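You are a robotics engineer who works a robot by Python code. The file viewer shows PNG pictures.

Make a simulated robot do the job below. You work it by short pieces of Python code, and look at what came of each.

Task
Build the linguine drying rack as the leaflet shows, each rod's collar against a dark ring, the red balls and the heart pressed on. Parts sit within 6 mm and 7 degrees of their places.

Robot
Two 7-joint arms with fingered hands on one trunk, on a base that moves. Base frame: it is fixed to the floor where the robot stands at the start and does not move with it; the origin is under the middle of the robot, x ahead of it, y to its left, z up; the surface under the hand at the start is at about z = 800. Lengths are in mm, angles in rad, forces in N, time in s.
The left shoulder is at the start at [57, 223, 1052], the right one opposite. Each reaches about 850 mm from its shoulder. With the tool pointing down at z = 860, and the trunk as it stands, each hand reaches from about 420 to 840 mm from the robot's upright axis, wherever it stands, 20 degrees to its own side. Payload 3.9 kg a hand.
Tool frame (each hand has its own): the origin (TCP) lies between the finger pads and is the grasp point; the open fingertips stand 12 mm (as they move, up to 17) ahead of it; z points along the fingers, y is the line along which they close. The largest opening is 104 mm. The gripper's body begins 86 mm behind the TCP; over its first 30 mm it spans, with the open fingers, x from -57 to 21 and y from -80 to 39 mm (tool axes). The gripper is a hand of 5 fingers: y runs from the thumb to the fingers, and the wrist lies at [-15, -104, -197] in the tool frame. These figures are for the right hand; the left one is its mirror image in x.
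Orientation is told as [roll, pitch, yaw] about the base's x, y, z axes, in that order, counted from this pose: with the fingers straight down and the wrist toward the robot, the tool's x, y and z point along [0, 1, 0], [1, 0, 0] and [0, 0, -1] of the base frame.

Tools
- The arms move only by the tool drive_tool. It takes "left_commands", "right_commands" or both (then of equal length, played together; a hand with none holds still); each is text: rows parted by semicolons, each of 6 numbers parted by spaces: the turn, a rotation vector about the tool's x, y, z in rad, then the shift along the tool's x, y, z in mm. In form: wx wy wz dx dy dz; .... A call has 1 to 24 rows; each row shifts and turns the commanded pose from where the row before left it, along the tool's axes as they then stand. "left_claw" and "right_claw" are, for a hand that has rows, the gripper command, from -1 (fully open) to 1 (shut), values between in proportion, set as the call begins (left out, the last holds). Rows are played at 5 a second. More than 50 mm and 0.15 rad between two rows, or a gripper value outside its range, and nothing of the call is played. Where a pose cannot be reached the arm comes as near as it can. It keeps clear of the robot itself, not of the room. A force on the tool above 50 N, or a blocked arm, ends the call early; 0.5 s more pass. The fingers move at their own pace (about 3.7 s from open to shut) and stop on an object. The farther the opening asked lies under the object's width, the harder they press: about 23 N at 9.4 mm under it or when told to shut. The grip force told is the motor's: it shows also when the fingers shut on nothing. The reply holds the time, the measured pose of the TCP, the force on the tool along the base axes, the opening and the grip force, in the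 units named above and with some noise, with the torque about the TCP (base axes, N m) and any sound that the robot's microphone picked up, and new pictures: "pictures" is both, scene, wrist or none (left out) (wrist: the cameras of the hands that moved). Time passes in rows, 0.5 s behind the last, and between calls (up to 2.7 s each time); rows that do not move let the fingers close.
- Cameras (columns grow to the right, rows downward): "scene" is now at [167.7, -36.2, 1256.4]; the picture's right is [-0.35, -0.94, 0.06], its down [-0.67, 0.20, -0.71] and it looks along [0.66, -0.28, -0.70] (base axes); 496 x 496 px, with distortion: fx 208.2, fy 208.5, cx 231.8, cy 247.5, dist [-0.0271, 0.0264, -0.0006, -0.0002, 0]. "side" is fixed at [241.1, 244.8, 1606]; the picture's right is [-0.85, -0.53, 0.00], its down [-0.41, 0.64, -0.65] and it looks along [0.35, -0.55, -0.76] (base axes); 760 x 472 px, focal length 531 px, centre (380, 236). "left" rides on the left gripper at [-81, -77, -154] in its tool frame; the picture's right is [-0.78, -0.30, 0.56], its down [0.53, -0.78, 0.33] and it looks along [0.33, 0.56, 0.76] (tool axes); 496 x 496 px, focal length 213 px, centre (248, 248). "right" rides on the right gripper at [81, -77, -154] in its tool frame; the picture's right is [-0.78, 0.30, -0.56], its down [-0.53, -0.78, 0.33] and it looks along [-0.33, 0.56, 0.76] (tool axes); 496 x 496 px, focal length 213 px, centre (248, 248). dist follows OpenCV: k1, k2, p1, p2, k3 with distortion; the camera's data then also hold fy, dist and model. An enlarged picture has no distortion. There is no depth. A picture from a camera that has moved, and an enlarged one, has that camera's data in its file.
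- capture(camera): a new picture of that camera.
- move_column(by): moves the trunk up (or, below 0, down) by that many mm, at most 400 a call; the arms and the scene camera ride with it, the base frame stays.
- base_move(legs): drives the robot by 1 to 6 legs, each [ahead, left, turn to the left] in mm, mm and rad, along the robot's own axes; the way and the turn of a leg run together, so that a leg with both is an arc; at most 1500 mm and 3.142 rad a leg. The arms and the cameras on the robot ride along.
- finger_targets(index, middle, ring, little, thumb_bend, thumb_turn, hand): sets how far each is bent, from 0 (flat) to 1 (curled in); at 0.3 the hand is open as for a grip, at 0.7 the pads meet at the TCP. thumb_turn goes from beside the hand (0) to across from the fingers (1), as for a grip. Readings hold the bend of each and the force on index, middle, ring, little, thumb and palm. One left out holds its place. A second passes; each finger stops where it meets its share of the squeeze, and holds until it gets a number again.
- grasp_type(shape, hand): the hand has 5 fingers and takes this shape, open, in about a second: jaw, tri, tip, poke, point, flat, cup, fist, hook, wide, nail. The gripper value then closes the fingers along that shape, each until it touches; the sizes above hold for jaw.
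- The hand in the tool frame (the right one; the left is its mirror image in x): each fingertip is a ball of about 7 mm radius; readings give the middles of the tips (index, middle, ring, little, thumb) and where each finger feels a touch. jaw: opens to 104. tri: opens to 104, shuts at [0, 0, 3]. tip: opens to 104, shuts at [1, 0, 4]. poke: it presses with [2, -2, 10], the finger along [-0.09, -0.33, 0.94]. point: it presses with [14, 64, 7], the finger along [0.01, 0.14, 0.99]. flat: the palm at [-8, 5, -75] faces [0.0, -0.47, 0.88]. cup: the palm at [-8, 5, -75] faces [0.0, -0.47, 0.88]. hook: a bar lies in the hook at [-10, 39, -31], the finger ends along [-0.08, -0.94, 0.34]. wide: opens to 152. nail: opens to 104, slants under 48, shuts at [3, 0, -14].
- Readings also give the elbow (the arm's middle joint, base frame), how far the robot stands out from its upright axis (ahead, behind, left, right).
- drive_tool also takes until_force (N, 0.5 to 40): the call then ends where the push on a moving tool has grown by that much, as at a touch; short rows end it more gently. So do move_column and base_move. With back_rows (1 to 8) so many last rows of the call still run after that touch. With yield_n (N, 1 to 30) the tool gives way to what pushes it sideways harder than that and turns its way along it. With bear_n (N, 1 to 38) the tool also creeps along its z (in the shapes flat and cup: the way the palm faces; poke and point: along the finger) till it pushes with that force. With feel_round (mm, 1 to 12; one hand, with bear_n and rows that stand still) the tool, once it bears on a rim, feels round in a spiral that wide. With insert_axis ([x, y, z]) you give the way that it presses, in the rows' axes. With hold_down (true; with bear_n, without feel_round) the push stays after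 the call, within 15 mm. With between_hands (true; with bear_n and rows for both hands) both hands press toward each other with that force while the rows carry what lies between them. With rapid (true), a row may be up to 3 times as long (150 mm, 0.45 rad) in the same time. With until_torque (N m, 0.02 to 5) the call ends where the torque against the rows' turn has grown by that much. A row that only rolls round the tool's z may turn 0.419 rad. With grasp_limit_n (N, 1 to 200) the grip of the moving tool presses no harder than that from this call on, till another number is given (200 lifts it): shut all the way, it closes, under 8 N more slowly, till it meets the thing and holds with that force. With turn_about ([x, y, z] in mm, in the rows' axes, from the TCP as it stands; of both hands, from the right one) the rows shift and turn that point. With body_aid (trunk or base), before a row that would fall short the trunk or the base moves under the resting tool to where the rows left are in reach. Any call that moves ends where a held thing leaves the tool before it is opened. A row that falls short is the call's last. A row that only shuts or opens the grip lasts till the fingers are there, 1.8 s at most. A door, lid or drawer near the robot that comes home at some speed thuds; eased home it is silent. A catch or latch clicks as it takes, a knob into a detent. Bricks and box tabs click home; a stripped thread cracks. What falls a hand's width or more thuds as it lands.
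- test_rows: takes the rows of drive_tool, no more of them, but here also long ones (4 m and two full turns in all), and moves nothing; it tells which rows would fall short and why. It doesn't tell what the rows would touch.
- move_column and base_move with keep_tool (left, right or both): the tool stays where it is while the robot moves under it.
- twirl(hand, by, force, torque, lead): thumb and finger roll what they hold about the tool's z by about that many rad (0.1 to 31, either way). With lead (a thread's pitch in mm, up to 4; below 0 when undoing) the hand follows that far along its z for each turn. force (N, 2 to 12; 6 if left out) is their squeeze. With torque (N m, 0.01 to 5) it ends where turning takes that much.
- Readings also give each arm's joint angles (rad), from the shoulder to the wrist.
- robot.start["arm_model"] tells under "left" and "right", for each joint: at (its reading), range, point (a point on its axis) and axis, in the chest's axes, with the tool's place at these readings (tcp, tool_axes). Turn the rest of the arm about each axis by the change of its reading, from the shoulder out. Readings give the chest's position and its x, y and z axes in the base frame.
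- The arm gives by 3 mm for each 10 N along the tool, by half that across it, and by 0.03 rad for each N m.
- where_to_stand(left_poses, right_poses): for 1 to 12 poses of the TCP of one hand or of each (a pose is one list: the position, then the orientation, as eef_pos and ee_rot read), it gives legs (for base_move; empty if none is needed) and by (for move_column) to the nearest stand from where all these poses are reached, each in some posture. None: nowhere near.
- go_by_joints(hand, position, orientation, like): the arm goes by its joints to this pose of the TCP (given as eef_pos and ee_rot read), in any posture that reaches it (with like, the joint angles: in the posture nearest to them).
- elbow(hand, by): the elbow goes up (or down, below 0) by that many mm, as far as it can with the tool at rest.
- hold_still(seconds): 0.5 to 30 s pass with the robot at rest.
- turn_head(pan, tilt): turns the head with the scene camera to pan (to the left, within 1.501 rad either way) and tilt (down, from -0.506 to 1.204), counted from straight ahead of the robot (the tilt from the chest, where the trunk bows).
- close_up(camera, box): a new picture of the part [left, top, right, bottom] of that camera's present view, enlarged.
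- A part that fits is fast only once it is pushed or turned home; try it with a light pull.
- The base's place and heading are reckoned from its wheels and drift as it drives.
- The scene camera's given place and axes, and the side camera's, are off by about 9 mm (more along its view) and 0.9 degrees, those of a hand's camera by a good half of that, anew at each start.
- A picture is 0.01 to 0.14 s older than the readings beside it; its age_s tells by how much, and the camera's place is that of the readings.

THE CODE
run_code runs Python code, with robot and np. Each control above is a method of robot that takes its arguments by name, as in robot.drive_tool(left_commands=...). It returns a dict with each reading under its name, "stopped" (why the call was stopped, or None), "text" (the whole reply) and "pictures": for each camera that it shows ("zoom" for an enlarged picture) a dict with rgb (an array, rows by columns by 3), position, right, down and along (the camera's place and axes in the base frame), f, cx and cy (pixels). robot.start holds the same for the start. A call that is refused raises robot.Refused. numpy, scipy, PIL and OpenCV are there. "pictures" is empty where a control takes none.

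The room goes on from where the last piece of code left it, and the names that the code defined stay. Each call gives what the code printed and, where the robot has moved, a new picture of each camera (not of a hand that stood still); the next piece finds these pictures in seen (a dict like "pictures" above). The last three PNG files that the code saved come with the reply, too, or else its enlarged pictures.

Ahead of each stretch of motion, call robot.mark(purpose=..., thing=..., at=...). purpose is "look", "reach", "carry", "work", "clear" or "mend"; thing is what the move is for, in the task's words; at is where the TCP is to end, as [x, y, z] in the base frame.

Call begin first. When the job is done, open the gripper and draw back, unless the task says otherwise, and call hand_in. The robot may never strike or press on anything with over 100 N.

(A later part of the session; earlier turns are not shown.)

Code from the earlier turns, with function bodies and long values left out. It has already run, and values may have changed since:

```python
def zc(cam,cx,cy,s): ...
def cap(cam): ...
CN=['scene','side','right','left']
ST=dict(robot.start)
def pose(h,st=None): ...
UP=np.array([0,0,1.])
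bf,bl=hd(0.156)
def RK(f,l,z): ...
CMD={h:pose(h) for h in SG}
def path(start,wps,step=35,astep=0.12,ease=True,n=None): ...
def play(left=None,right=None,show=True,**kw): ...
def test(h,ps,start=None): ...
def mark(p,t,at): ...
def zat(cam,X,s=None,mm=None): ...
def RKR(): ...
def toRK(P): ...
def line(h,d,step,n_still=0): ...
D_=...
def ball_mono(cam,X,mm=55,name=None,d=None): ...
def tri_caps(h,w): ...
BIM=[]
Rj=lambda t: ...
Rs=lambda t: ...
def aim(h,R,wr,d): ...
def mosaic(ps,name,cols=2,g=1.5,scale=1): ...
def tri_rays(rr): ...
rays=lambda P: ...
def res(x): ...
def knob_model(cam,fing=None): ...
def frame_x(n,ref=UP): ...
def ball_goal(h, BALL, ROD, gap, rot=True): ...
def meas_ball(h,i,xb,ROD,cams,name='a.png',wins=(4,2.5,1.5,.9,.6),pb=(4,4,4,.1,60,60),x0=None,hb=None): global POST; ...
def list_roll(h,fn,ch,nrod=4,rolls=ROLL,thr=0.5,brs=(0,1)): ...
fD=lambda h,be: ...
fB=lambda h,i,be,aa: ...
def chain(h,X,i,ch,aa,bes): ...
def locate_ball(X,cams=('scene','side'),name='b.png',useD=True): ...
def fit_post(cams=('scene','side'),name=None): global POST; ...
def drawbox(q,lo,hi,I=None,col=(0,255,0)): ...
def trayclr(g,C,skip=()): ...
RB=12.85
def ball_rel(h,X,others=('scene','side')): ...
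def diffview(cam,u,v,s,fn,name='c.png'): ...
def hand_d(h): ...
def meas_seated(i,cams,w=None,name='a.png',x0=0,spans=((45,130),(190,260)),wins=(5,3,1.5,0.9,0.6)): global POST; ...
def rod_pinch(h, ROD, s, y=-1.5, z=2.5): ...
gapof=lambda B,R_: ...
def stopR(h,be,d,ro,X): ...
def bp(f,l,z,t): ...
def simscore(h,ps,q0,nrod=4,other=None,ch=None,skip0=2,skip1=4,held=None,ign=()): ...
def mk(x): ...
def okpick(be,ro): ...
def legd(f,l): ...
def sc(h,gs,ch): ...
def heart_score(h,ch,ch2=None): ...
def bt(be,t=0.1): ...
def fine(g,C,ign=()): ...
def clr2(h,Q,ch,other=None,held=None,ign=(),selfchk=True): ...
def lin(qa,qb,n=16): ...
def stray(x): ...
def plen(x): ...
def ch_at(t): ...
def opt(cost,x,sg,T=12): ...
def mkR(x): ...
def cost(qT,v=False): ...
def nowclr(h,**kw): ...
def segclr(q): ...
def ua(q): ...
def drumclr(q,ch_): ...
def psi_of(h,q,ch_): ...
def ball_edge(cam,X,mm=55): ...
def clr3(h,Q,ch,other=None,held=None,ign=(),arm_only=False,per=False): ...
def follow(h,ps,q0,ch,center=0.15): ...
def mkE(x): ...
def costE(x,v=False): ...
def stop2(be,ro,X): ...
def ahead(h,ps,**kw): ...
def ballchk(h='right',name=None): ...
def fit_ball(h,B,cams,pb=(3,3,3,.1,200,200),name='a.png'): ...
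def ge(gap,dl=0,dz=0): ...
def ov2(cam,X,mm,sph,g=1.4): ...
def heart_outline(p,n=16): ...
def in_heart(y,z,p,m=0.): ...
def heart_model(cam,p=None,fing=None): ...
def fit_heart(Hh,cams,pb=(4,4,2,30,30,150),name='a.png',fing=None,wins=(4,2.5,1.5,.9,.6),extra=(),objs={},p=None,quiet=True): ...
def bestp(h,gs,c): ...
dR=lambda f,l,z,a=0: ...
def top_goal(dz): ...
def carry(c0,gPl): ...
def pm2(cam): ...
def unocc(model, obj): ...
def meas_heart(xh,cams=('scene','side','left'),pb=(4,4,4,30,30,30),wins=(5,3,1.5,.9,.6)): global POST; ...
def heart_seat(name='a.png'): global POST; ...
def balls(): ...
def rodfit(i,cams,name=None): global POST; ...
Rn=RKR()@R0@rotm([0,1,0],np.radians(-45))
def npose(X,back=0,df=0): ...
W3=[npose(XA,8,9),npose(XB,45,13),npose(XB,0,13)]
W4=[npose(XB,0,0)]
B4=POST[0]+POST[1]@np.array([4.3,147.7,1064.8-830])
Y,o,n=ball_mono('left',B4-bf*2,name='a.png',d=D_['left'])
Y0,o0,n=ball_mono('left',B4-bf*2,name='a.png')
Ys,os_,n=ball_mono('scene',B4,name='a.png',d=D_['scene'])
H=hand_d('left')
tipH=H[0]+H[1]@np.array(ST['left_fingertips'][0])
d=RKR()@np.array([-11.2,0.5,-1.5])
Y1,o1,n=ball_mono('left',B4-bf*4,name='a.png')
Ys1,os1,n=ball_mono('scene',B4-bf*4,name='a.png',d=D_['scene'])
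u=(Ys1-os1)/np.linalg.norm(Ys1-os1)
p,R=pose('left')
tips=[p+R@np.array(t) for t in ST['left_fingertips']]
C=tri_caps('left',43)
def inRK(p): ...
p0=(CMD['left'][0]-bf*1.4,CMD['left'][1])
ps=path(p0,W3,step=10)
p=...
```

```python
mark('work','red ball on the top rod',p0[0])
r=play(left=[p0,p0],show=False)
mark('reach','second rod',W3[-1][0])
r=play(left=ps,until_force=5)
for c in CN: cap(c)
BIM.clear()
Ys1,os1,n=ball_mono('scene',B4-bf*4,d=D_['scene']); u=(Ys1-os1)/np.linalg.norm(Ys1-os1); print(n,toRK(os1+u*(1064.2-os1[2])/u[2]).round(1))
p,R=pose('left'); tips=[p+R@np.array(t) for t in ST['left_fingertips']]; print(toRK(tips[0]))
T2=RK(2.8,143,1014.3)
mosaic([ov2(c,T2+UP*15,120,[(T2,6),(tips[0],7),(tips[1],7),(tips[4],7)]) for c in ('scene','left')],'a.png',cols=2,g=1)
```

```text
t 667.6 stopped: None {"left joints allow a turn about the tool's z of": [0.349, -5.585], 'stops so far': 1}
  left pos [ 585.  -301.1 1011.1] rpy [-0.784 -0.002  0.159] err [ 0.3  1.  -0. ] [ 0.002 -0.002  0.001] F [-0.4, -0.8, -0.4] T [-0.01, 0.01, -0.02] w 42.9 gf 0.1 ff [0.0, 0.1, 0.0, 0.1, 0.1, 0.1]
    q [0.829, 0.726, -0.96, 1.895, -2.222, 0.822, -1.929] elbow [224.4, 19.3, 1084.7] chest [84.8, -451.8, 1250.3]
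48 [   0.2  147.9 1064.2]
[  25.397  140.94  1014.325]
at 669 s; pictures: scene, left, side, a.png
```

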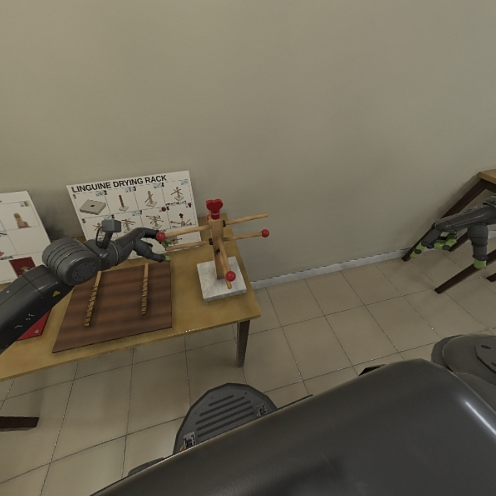

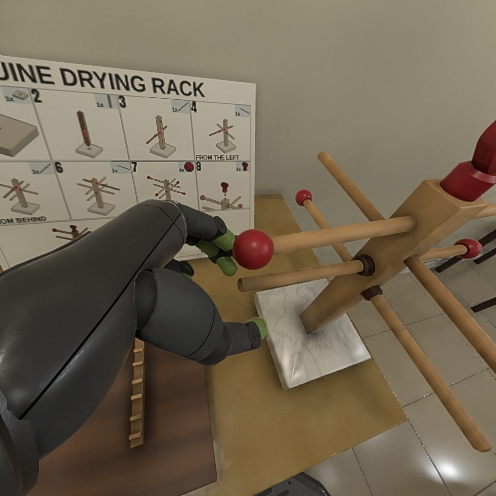

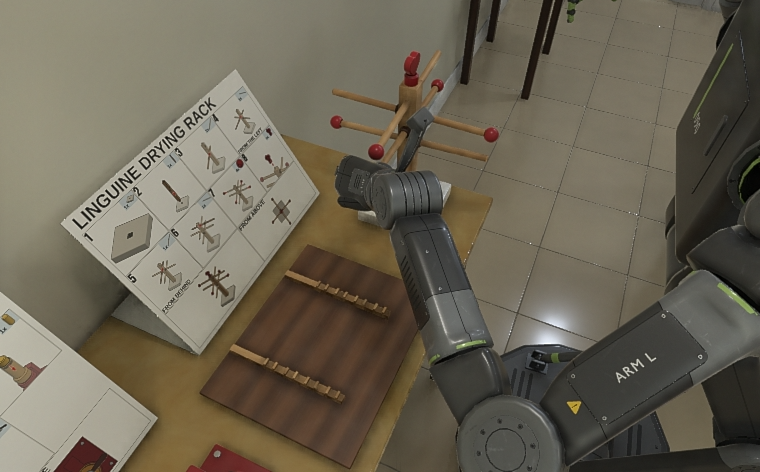

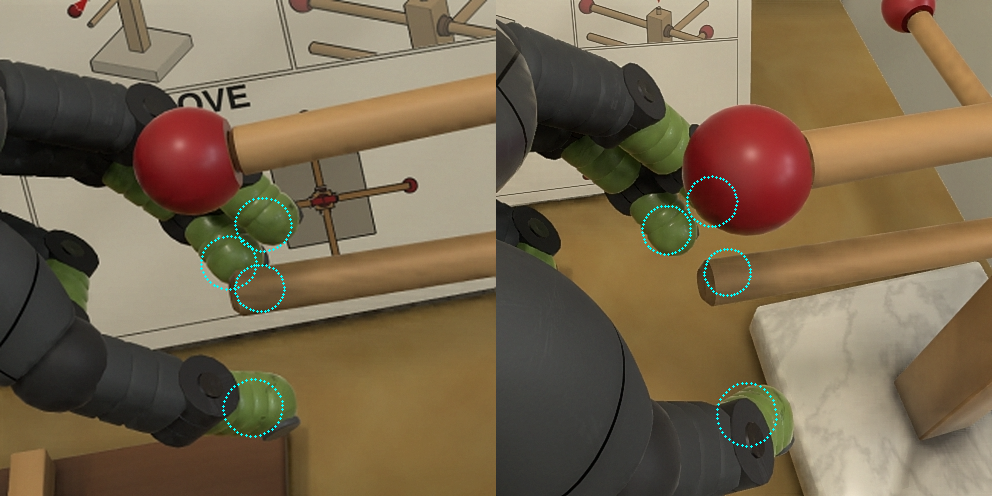

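```python
d=RKR()@np.array([-13.6,-0.5,0])
mark('work','second rod',CMD['left'][0]+d)
r=play(left=line('left',d,2.4),until_force=3)
for c in CN: cap(c)
balls()
T2=RK(0,143,1014.3)
p,R=pose('left'); tips=[p+R@np.array(t) for t in ST['left_fingertips']]; print(toRK(tips[0]))
mosaic([ov2(c,T2+UP*15,120,[(T2,6),(tips[0],7),(tips[1],7),(tips[4],7)]) for c in ('scene','left')],'a.png',cols=2,g=1)
```

```text
t 670.8 stopped: None {"left joints allow a turn about the tool's z of": [0.349, -5.585], 'stops so far': 1}
  left pos [ 571.9 -303.8 1010.3] rpy [-0.784 -0.002  0.159] err [ 0.6  0.9 -0.8] [ 0.002 -0.002  0.001] F [-0.4, 0.7, -0.7] T [0.03, -0.01, -0.02] w 42.9 gf 0.1 ff [0.0, 0.0, 0.0, 0.0, 0.0, 0.1]
    q [0.806, 0.745, -0.955, 1.951, -2.253, 0.834, -1.89] elbow [220.0, 19.1, 1083.3] chest [84.7, -451.8, 1250.3]
ball of rod 1 at [147.8  -0.3 975.7] off [-1.2 -0.3 -4.3] [0.14, 0.14]
ball of rod 2 at [   0.  -147.2 1006.3] off [ 0.   1.8 -3.7] [0.01, 0.01]
ball of rod 3 at [-147.7   -1.8 1035.1] off [ 1.3 -1.8 -4.9] [0.14, 0.14]
ball of rod 4 at [   0.4  148.1 1065.1] off [ 0.4 -0.9 -4.9] [0.02, 0.02]
[  12.035  140.34  1013.525]
at 674 s; pictures: scene, left, side, a.png
```

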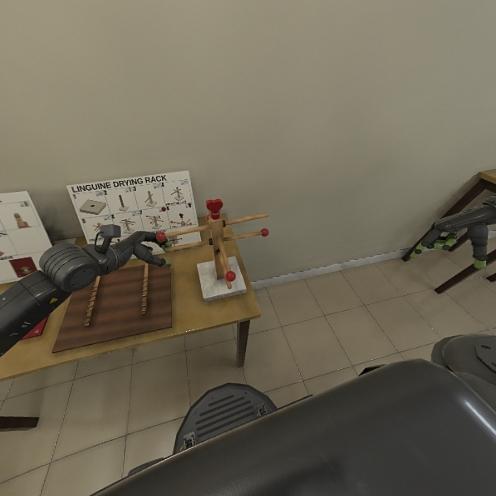

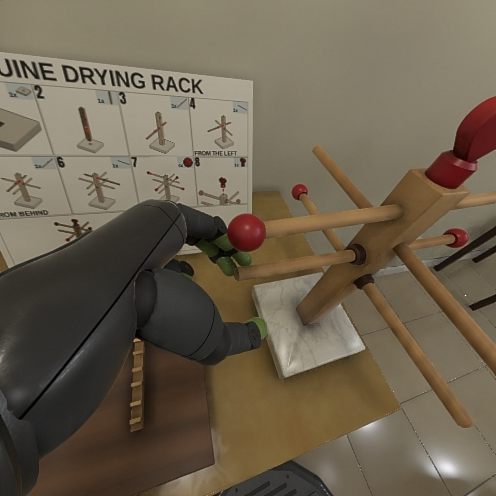

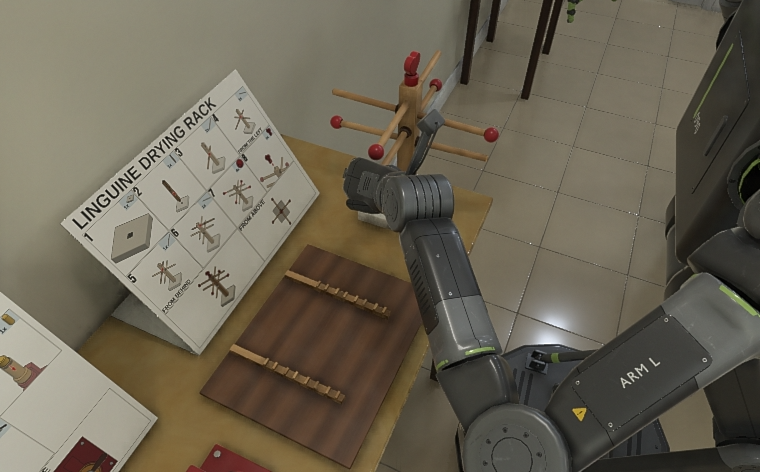

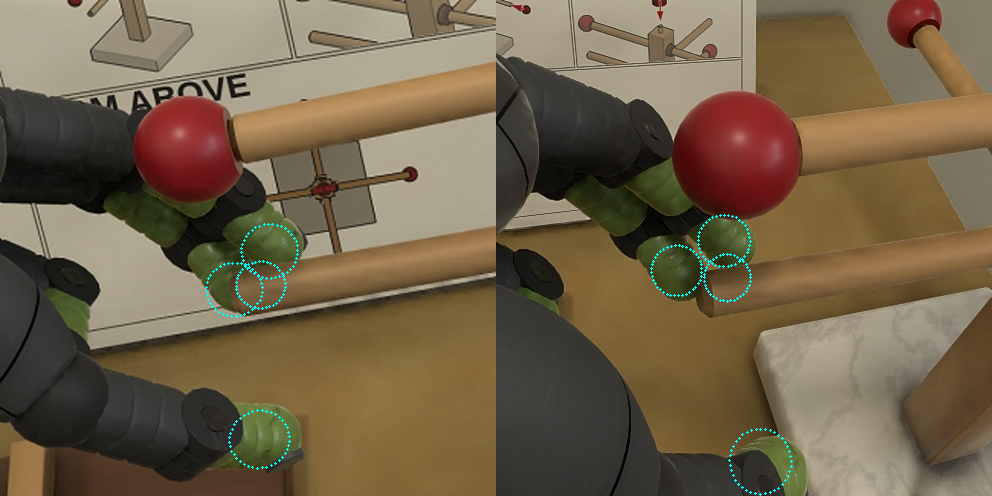

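```python
P0=CMD['left'][0]
W=[(P0+bf*6+bl*2,Rn),(P0+bf*10+bl*45+UP*4,Rn),(RK(-45,265,1022),Rn),(RK(-150,325,1025),Rn)]
ps=[W[0]]+path(W[0],W[1:],step=26)
worst=[]
for i,p in enumerate(ps):
    w=min(104,43+28*0.2*(i+3)); f_=fine(inRK(p),tri_caps('left',w)); worst.append(f_[0][0]); print(toRK(p[0]).round(0),int(w),f_)
ok=test('left',ps)
if ok and min(worst[1:])>=8:
    mark('clear','second rod',ps[-1][0]); r=play(left=ps,left_claw=-1)
```

```text
[ -11.  150. 1011.] 59 [(11, 'rod2', 14), (19, 'rod4', 2), (119, 'post', 14)]
[  -9.  162. 1012.] 65 [(16, 'rod2', 14), (30, 'rod4', 2), (131, 'post', 14)]
[  -7.  186. 1014.] 71 [(31, 'rod2', 14), (50, 'rod4', 12), (155, 'heart', 54)]
[  -9.  209. 1017.] 76 [(49, 'rod2', 14), (60, 'rod4', 14), (153, 'heart', 54)]
[ -18.  231. 1019.] 82 [(65, 'rod2', 14), (70, 'rod4', 14), (150, 'heart', 54)]
[ -32.  251. 1021.] 87 [(81, 'rod2', 14), (82, 'rod4', 14), (146, 'heart', 54)]
[ -48.  268. 1022.] 93 [(95, 'rod4', 14), (97, 'rod2', 14), (142, 'heart', 54)]
[ -66.  283. 1023.] 99 [(109, 'rod4', 14), (113, 'rod2', 14), (140, 'heart', 54)]
[ -86.  297. 1024.] 104 [(124, 'rod4', 14), (129, 'rod2', 14), (141, 'heart', 54)]
[-106.  309. 1025.] 104 [(140, 'rod4', 14), (144, 'heart', 54), (145, 'rod2', 14)]
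[-128.  318. 1025.] 104 [(145, 'heart', 29), (156, 'rod4', 14), (161, 'rod2', 14)]
[-143.  323. 1025.] 104 [(144, 'heart', 29), (167, 'rod4', 14), (170, 'tray', 54)]
[-150.  325. 1025.] 104 [(144, 'heart', 29), (171, 'tray', 53), (172, 'rod4', 14)]
every row is in reach
t 679.5 stopped: None {"left joints allow a turn about the tool's z of": [0.0, 0.0], 'stops so far': 1}
  left pos [ 412.2 -151.4 1025.4] rpy [-0.785 -0.002  0.159] err [ 0.5 -0.1  0.4] [ 0.001 -0.002  0.001] F [0.0, 0.2, -0.3] T [-0.01, 0.0, 0.02] w 101.7 gf 0.1 ff [0.1, 0.0, 0.0, 0.0, 0.1, 0.0]
    q [0.518, 1.587, -0.892, 2.25, -1.527, 0.312, -2.435] elbow [23.8, 100.4, 1247.3] chest [82.8, -451.0, 1249.9]
at 680 s; pictures: scene, left, side
```

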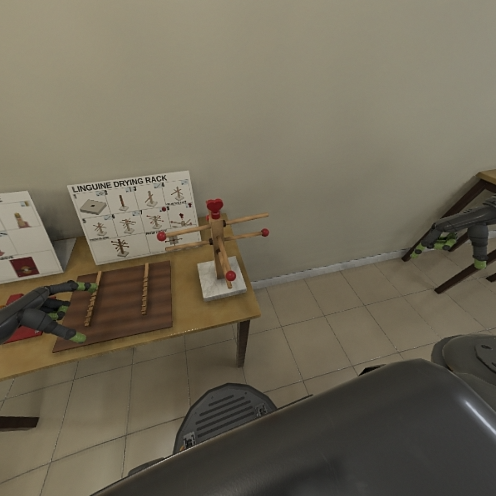

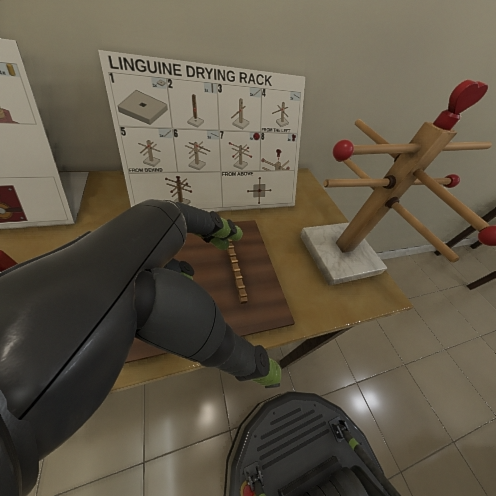

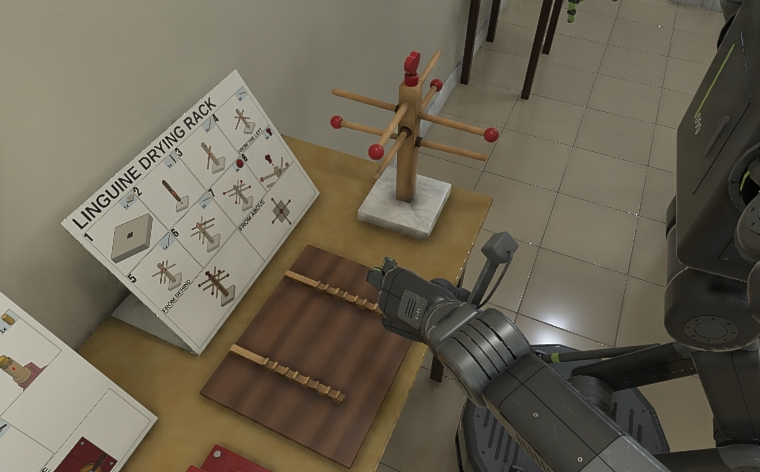

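```python
for c in CN: cap(c)
fit_post(); balls(); heart_seat(name=None)
mosaic([zat(c,RK(0,0,1050),mm=190) for c in ('scene','side','left')],'a.png',cols=3,g=1.4)
L=[zc('left',200,130,210),zc('left',258,175,80),zc('scene',135,220,135)]
mosaic(L,'b.png',cols=3,g=1.2)
mosaic([zat(c,RK(0,0,980),mm=430) for c in ('scene','side')],'c.png',cols=2,g=1.3)
print(ST['left_grip_width'],ST['right_grip_width'])
```

```text
post [ 0.02 -0.07  0.03 -0.08  0.04  0.76] sd [0.38 0.44 0.37 1.24 1.01 3.57]
{'scene': [1.9, 0.7, 0.6, 0.9, -2.1, -0.2], 'side': [-0.7, 2.0, -0.1, 1.8, 0.8, 0.8]}
post [ -0.354  -0.176 829.468]
ball of rod 1 at [147.8  -0.3 975.7] off [-1.2 -0.3 -4.3] [0.09, 0.09]
ball of rod 2 at [  -1.1 -147.3 1006. ] off [-1.1  1.7 -4. ] [0.06, 0.06]
ball of rod 3 at [-147.8   -1.8 1034.9] off [ 1.2 -1.8 -5.1] [0.08, 0.08]
ball of rod 4 at [   0.7  147.7 1064.7] off [ 0.7 -1.3 -5.3] [0.06, 0.06]
heart on post: offset [ 0.09 -0.07  0.1 ] rot deg [-0.3 -0.4 -3.2] | post foot [ -0.4  -0.2 829.3] [-0.02  0.22  0.25]
101.7 92.0
at 695 s; pictures: a.png, b.png, c.png
```

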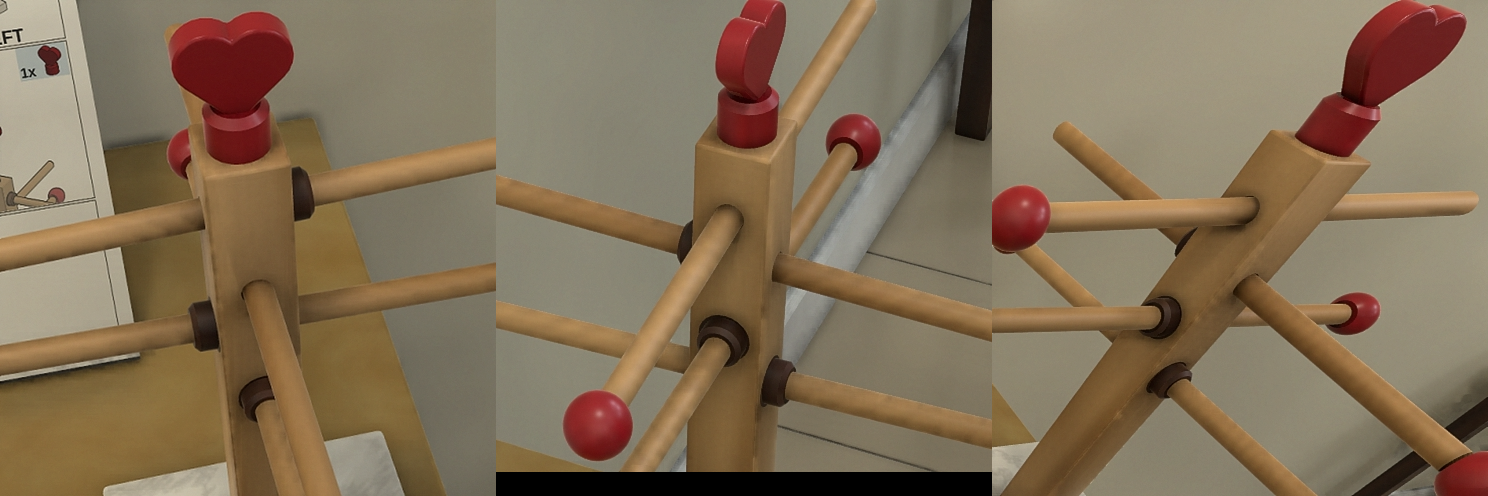

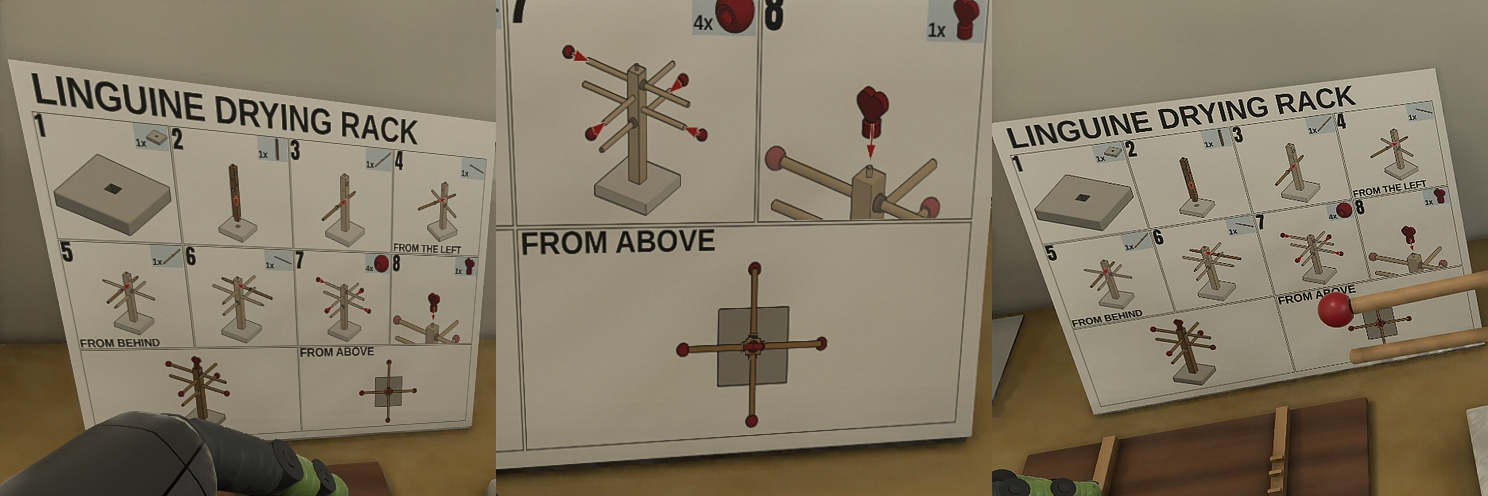

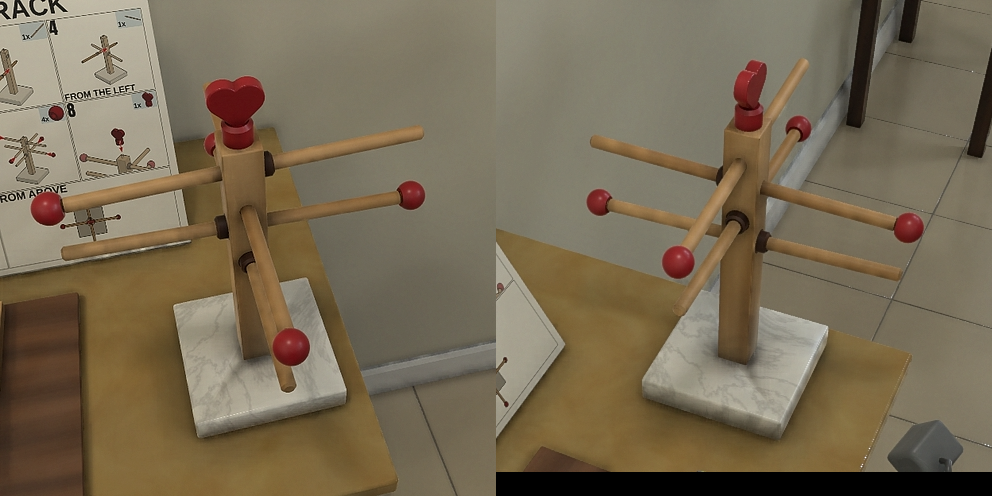

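```python
for k in range(2):
    for c in ('scene','side'): cap(c)
    fit_post(); balls()
```

```text
post [ 0.07 -0.06  0.03  0.01 -0.2   0.89] sd [0.38 0.44 0.37 1.23 1.01 3.56]
{'scene': [2.2, 0.7, 0.8, 0.9, -2.6, -0.2], 'side': [-0.7, 2.0, -0.0, 1.8, 0.8, 0.8]}
post [ -0.308  -0.26  829.379]
ball of rod 1 at [147.7   0.1 976.2] off [-1.3  0.1 -3.8] [0.27, 0.27]
ball of rod 2 at [  -1.1 -147.3 1006. ] off [-1.1  1.7 -4. ] [0.04, 0.04]
ball of rod 3 at [-147.8   -1.8 1034.9] off [ 1.2 -1.8 -5.1] [0.11, 0.11]
ball of rod 4 at [   0.7  147.7 1064.6] off [ 0.7 -1.3 -5.4] [0.05, 0.05]
post [ 0.02  0.02 -0.02  0.27  0.04  0.83] sd [0.38 0.44 0.37 1.24 1.   3.55]
{'scene': [2.4, 0.8, 1.0, 1.2, -2.8, -0.4], 'side': [-0.8, 2.0, -0.0, 1.9, 0.8, 0.8]}
post [ -0.287  -0.244 829.358]
ball of rod 1 at [147.9  -0.6 975.6] off [-1.1 -0.6 -4.4] [0.08, 0.08]
ball of rod 2 at [  -1.2 -147.2 1006.1] off [-1.2  1.8 -3.9] [0.05, 0.05]
ball of rod 3 at [-147.8   -1.7 1034.9] off [ 1.2 -1.7 -5.1] [0.11, 0.11]
ball of rod 4 at [   0.8  147.7 1064.5] off [ 0.8 -1.3 -5.5] [0.07, 0.07]
at 708 s; pictures: 5580_zoom.png, 5581_zoom.png, 5582_zoom.png
```

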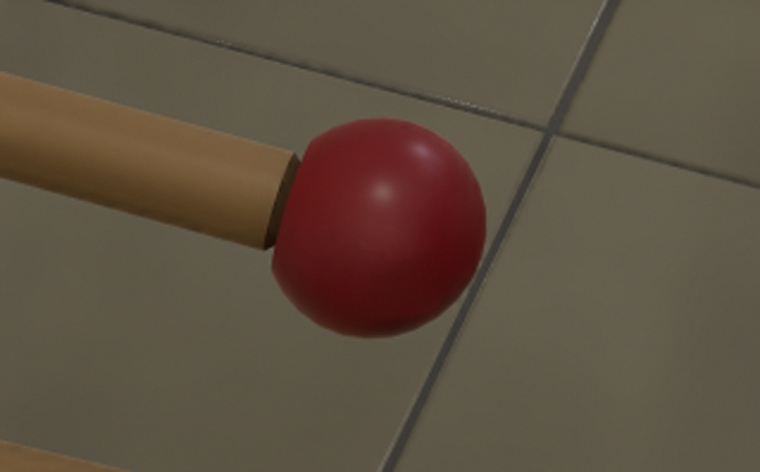

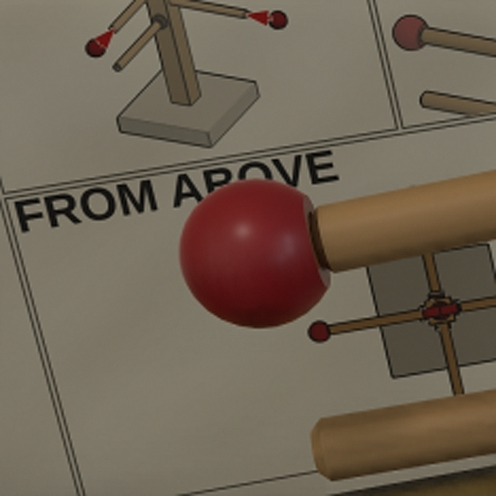

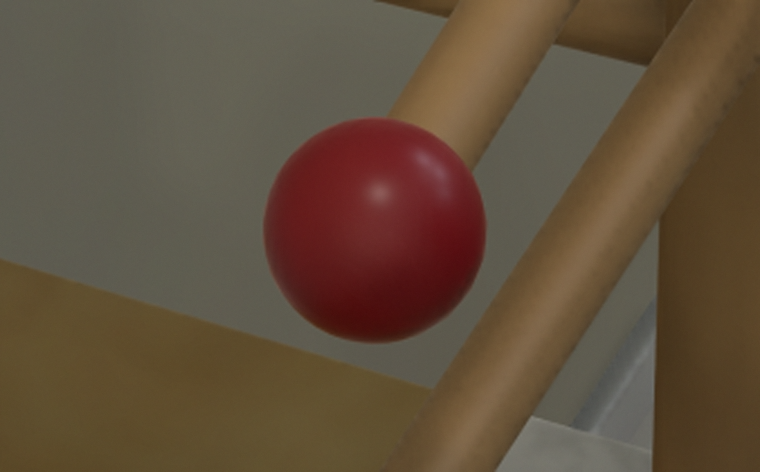

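Request:
hand_in()

```text
Handed in.
```

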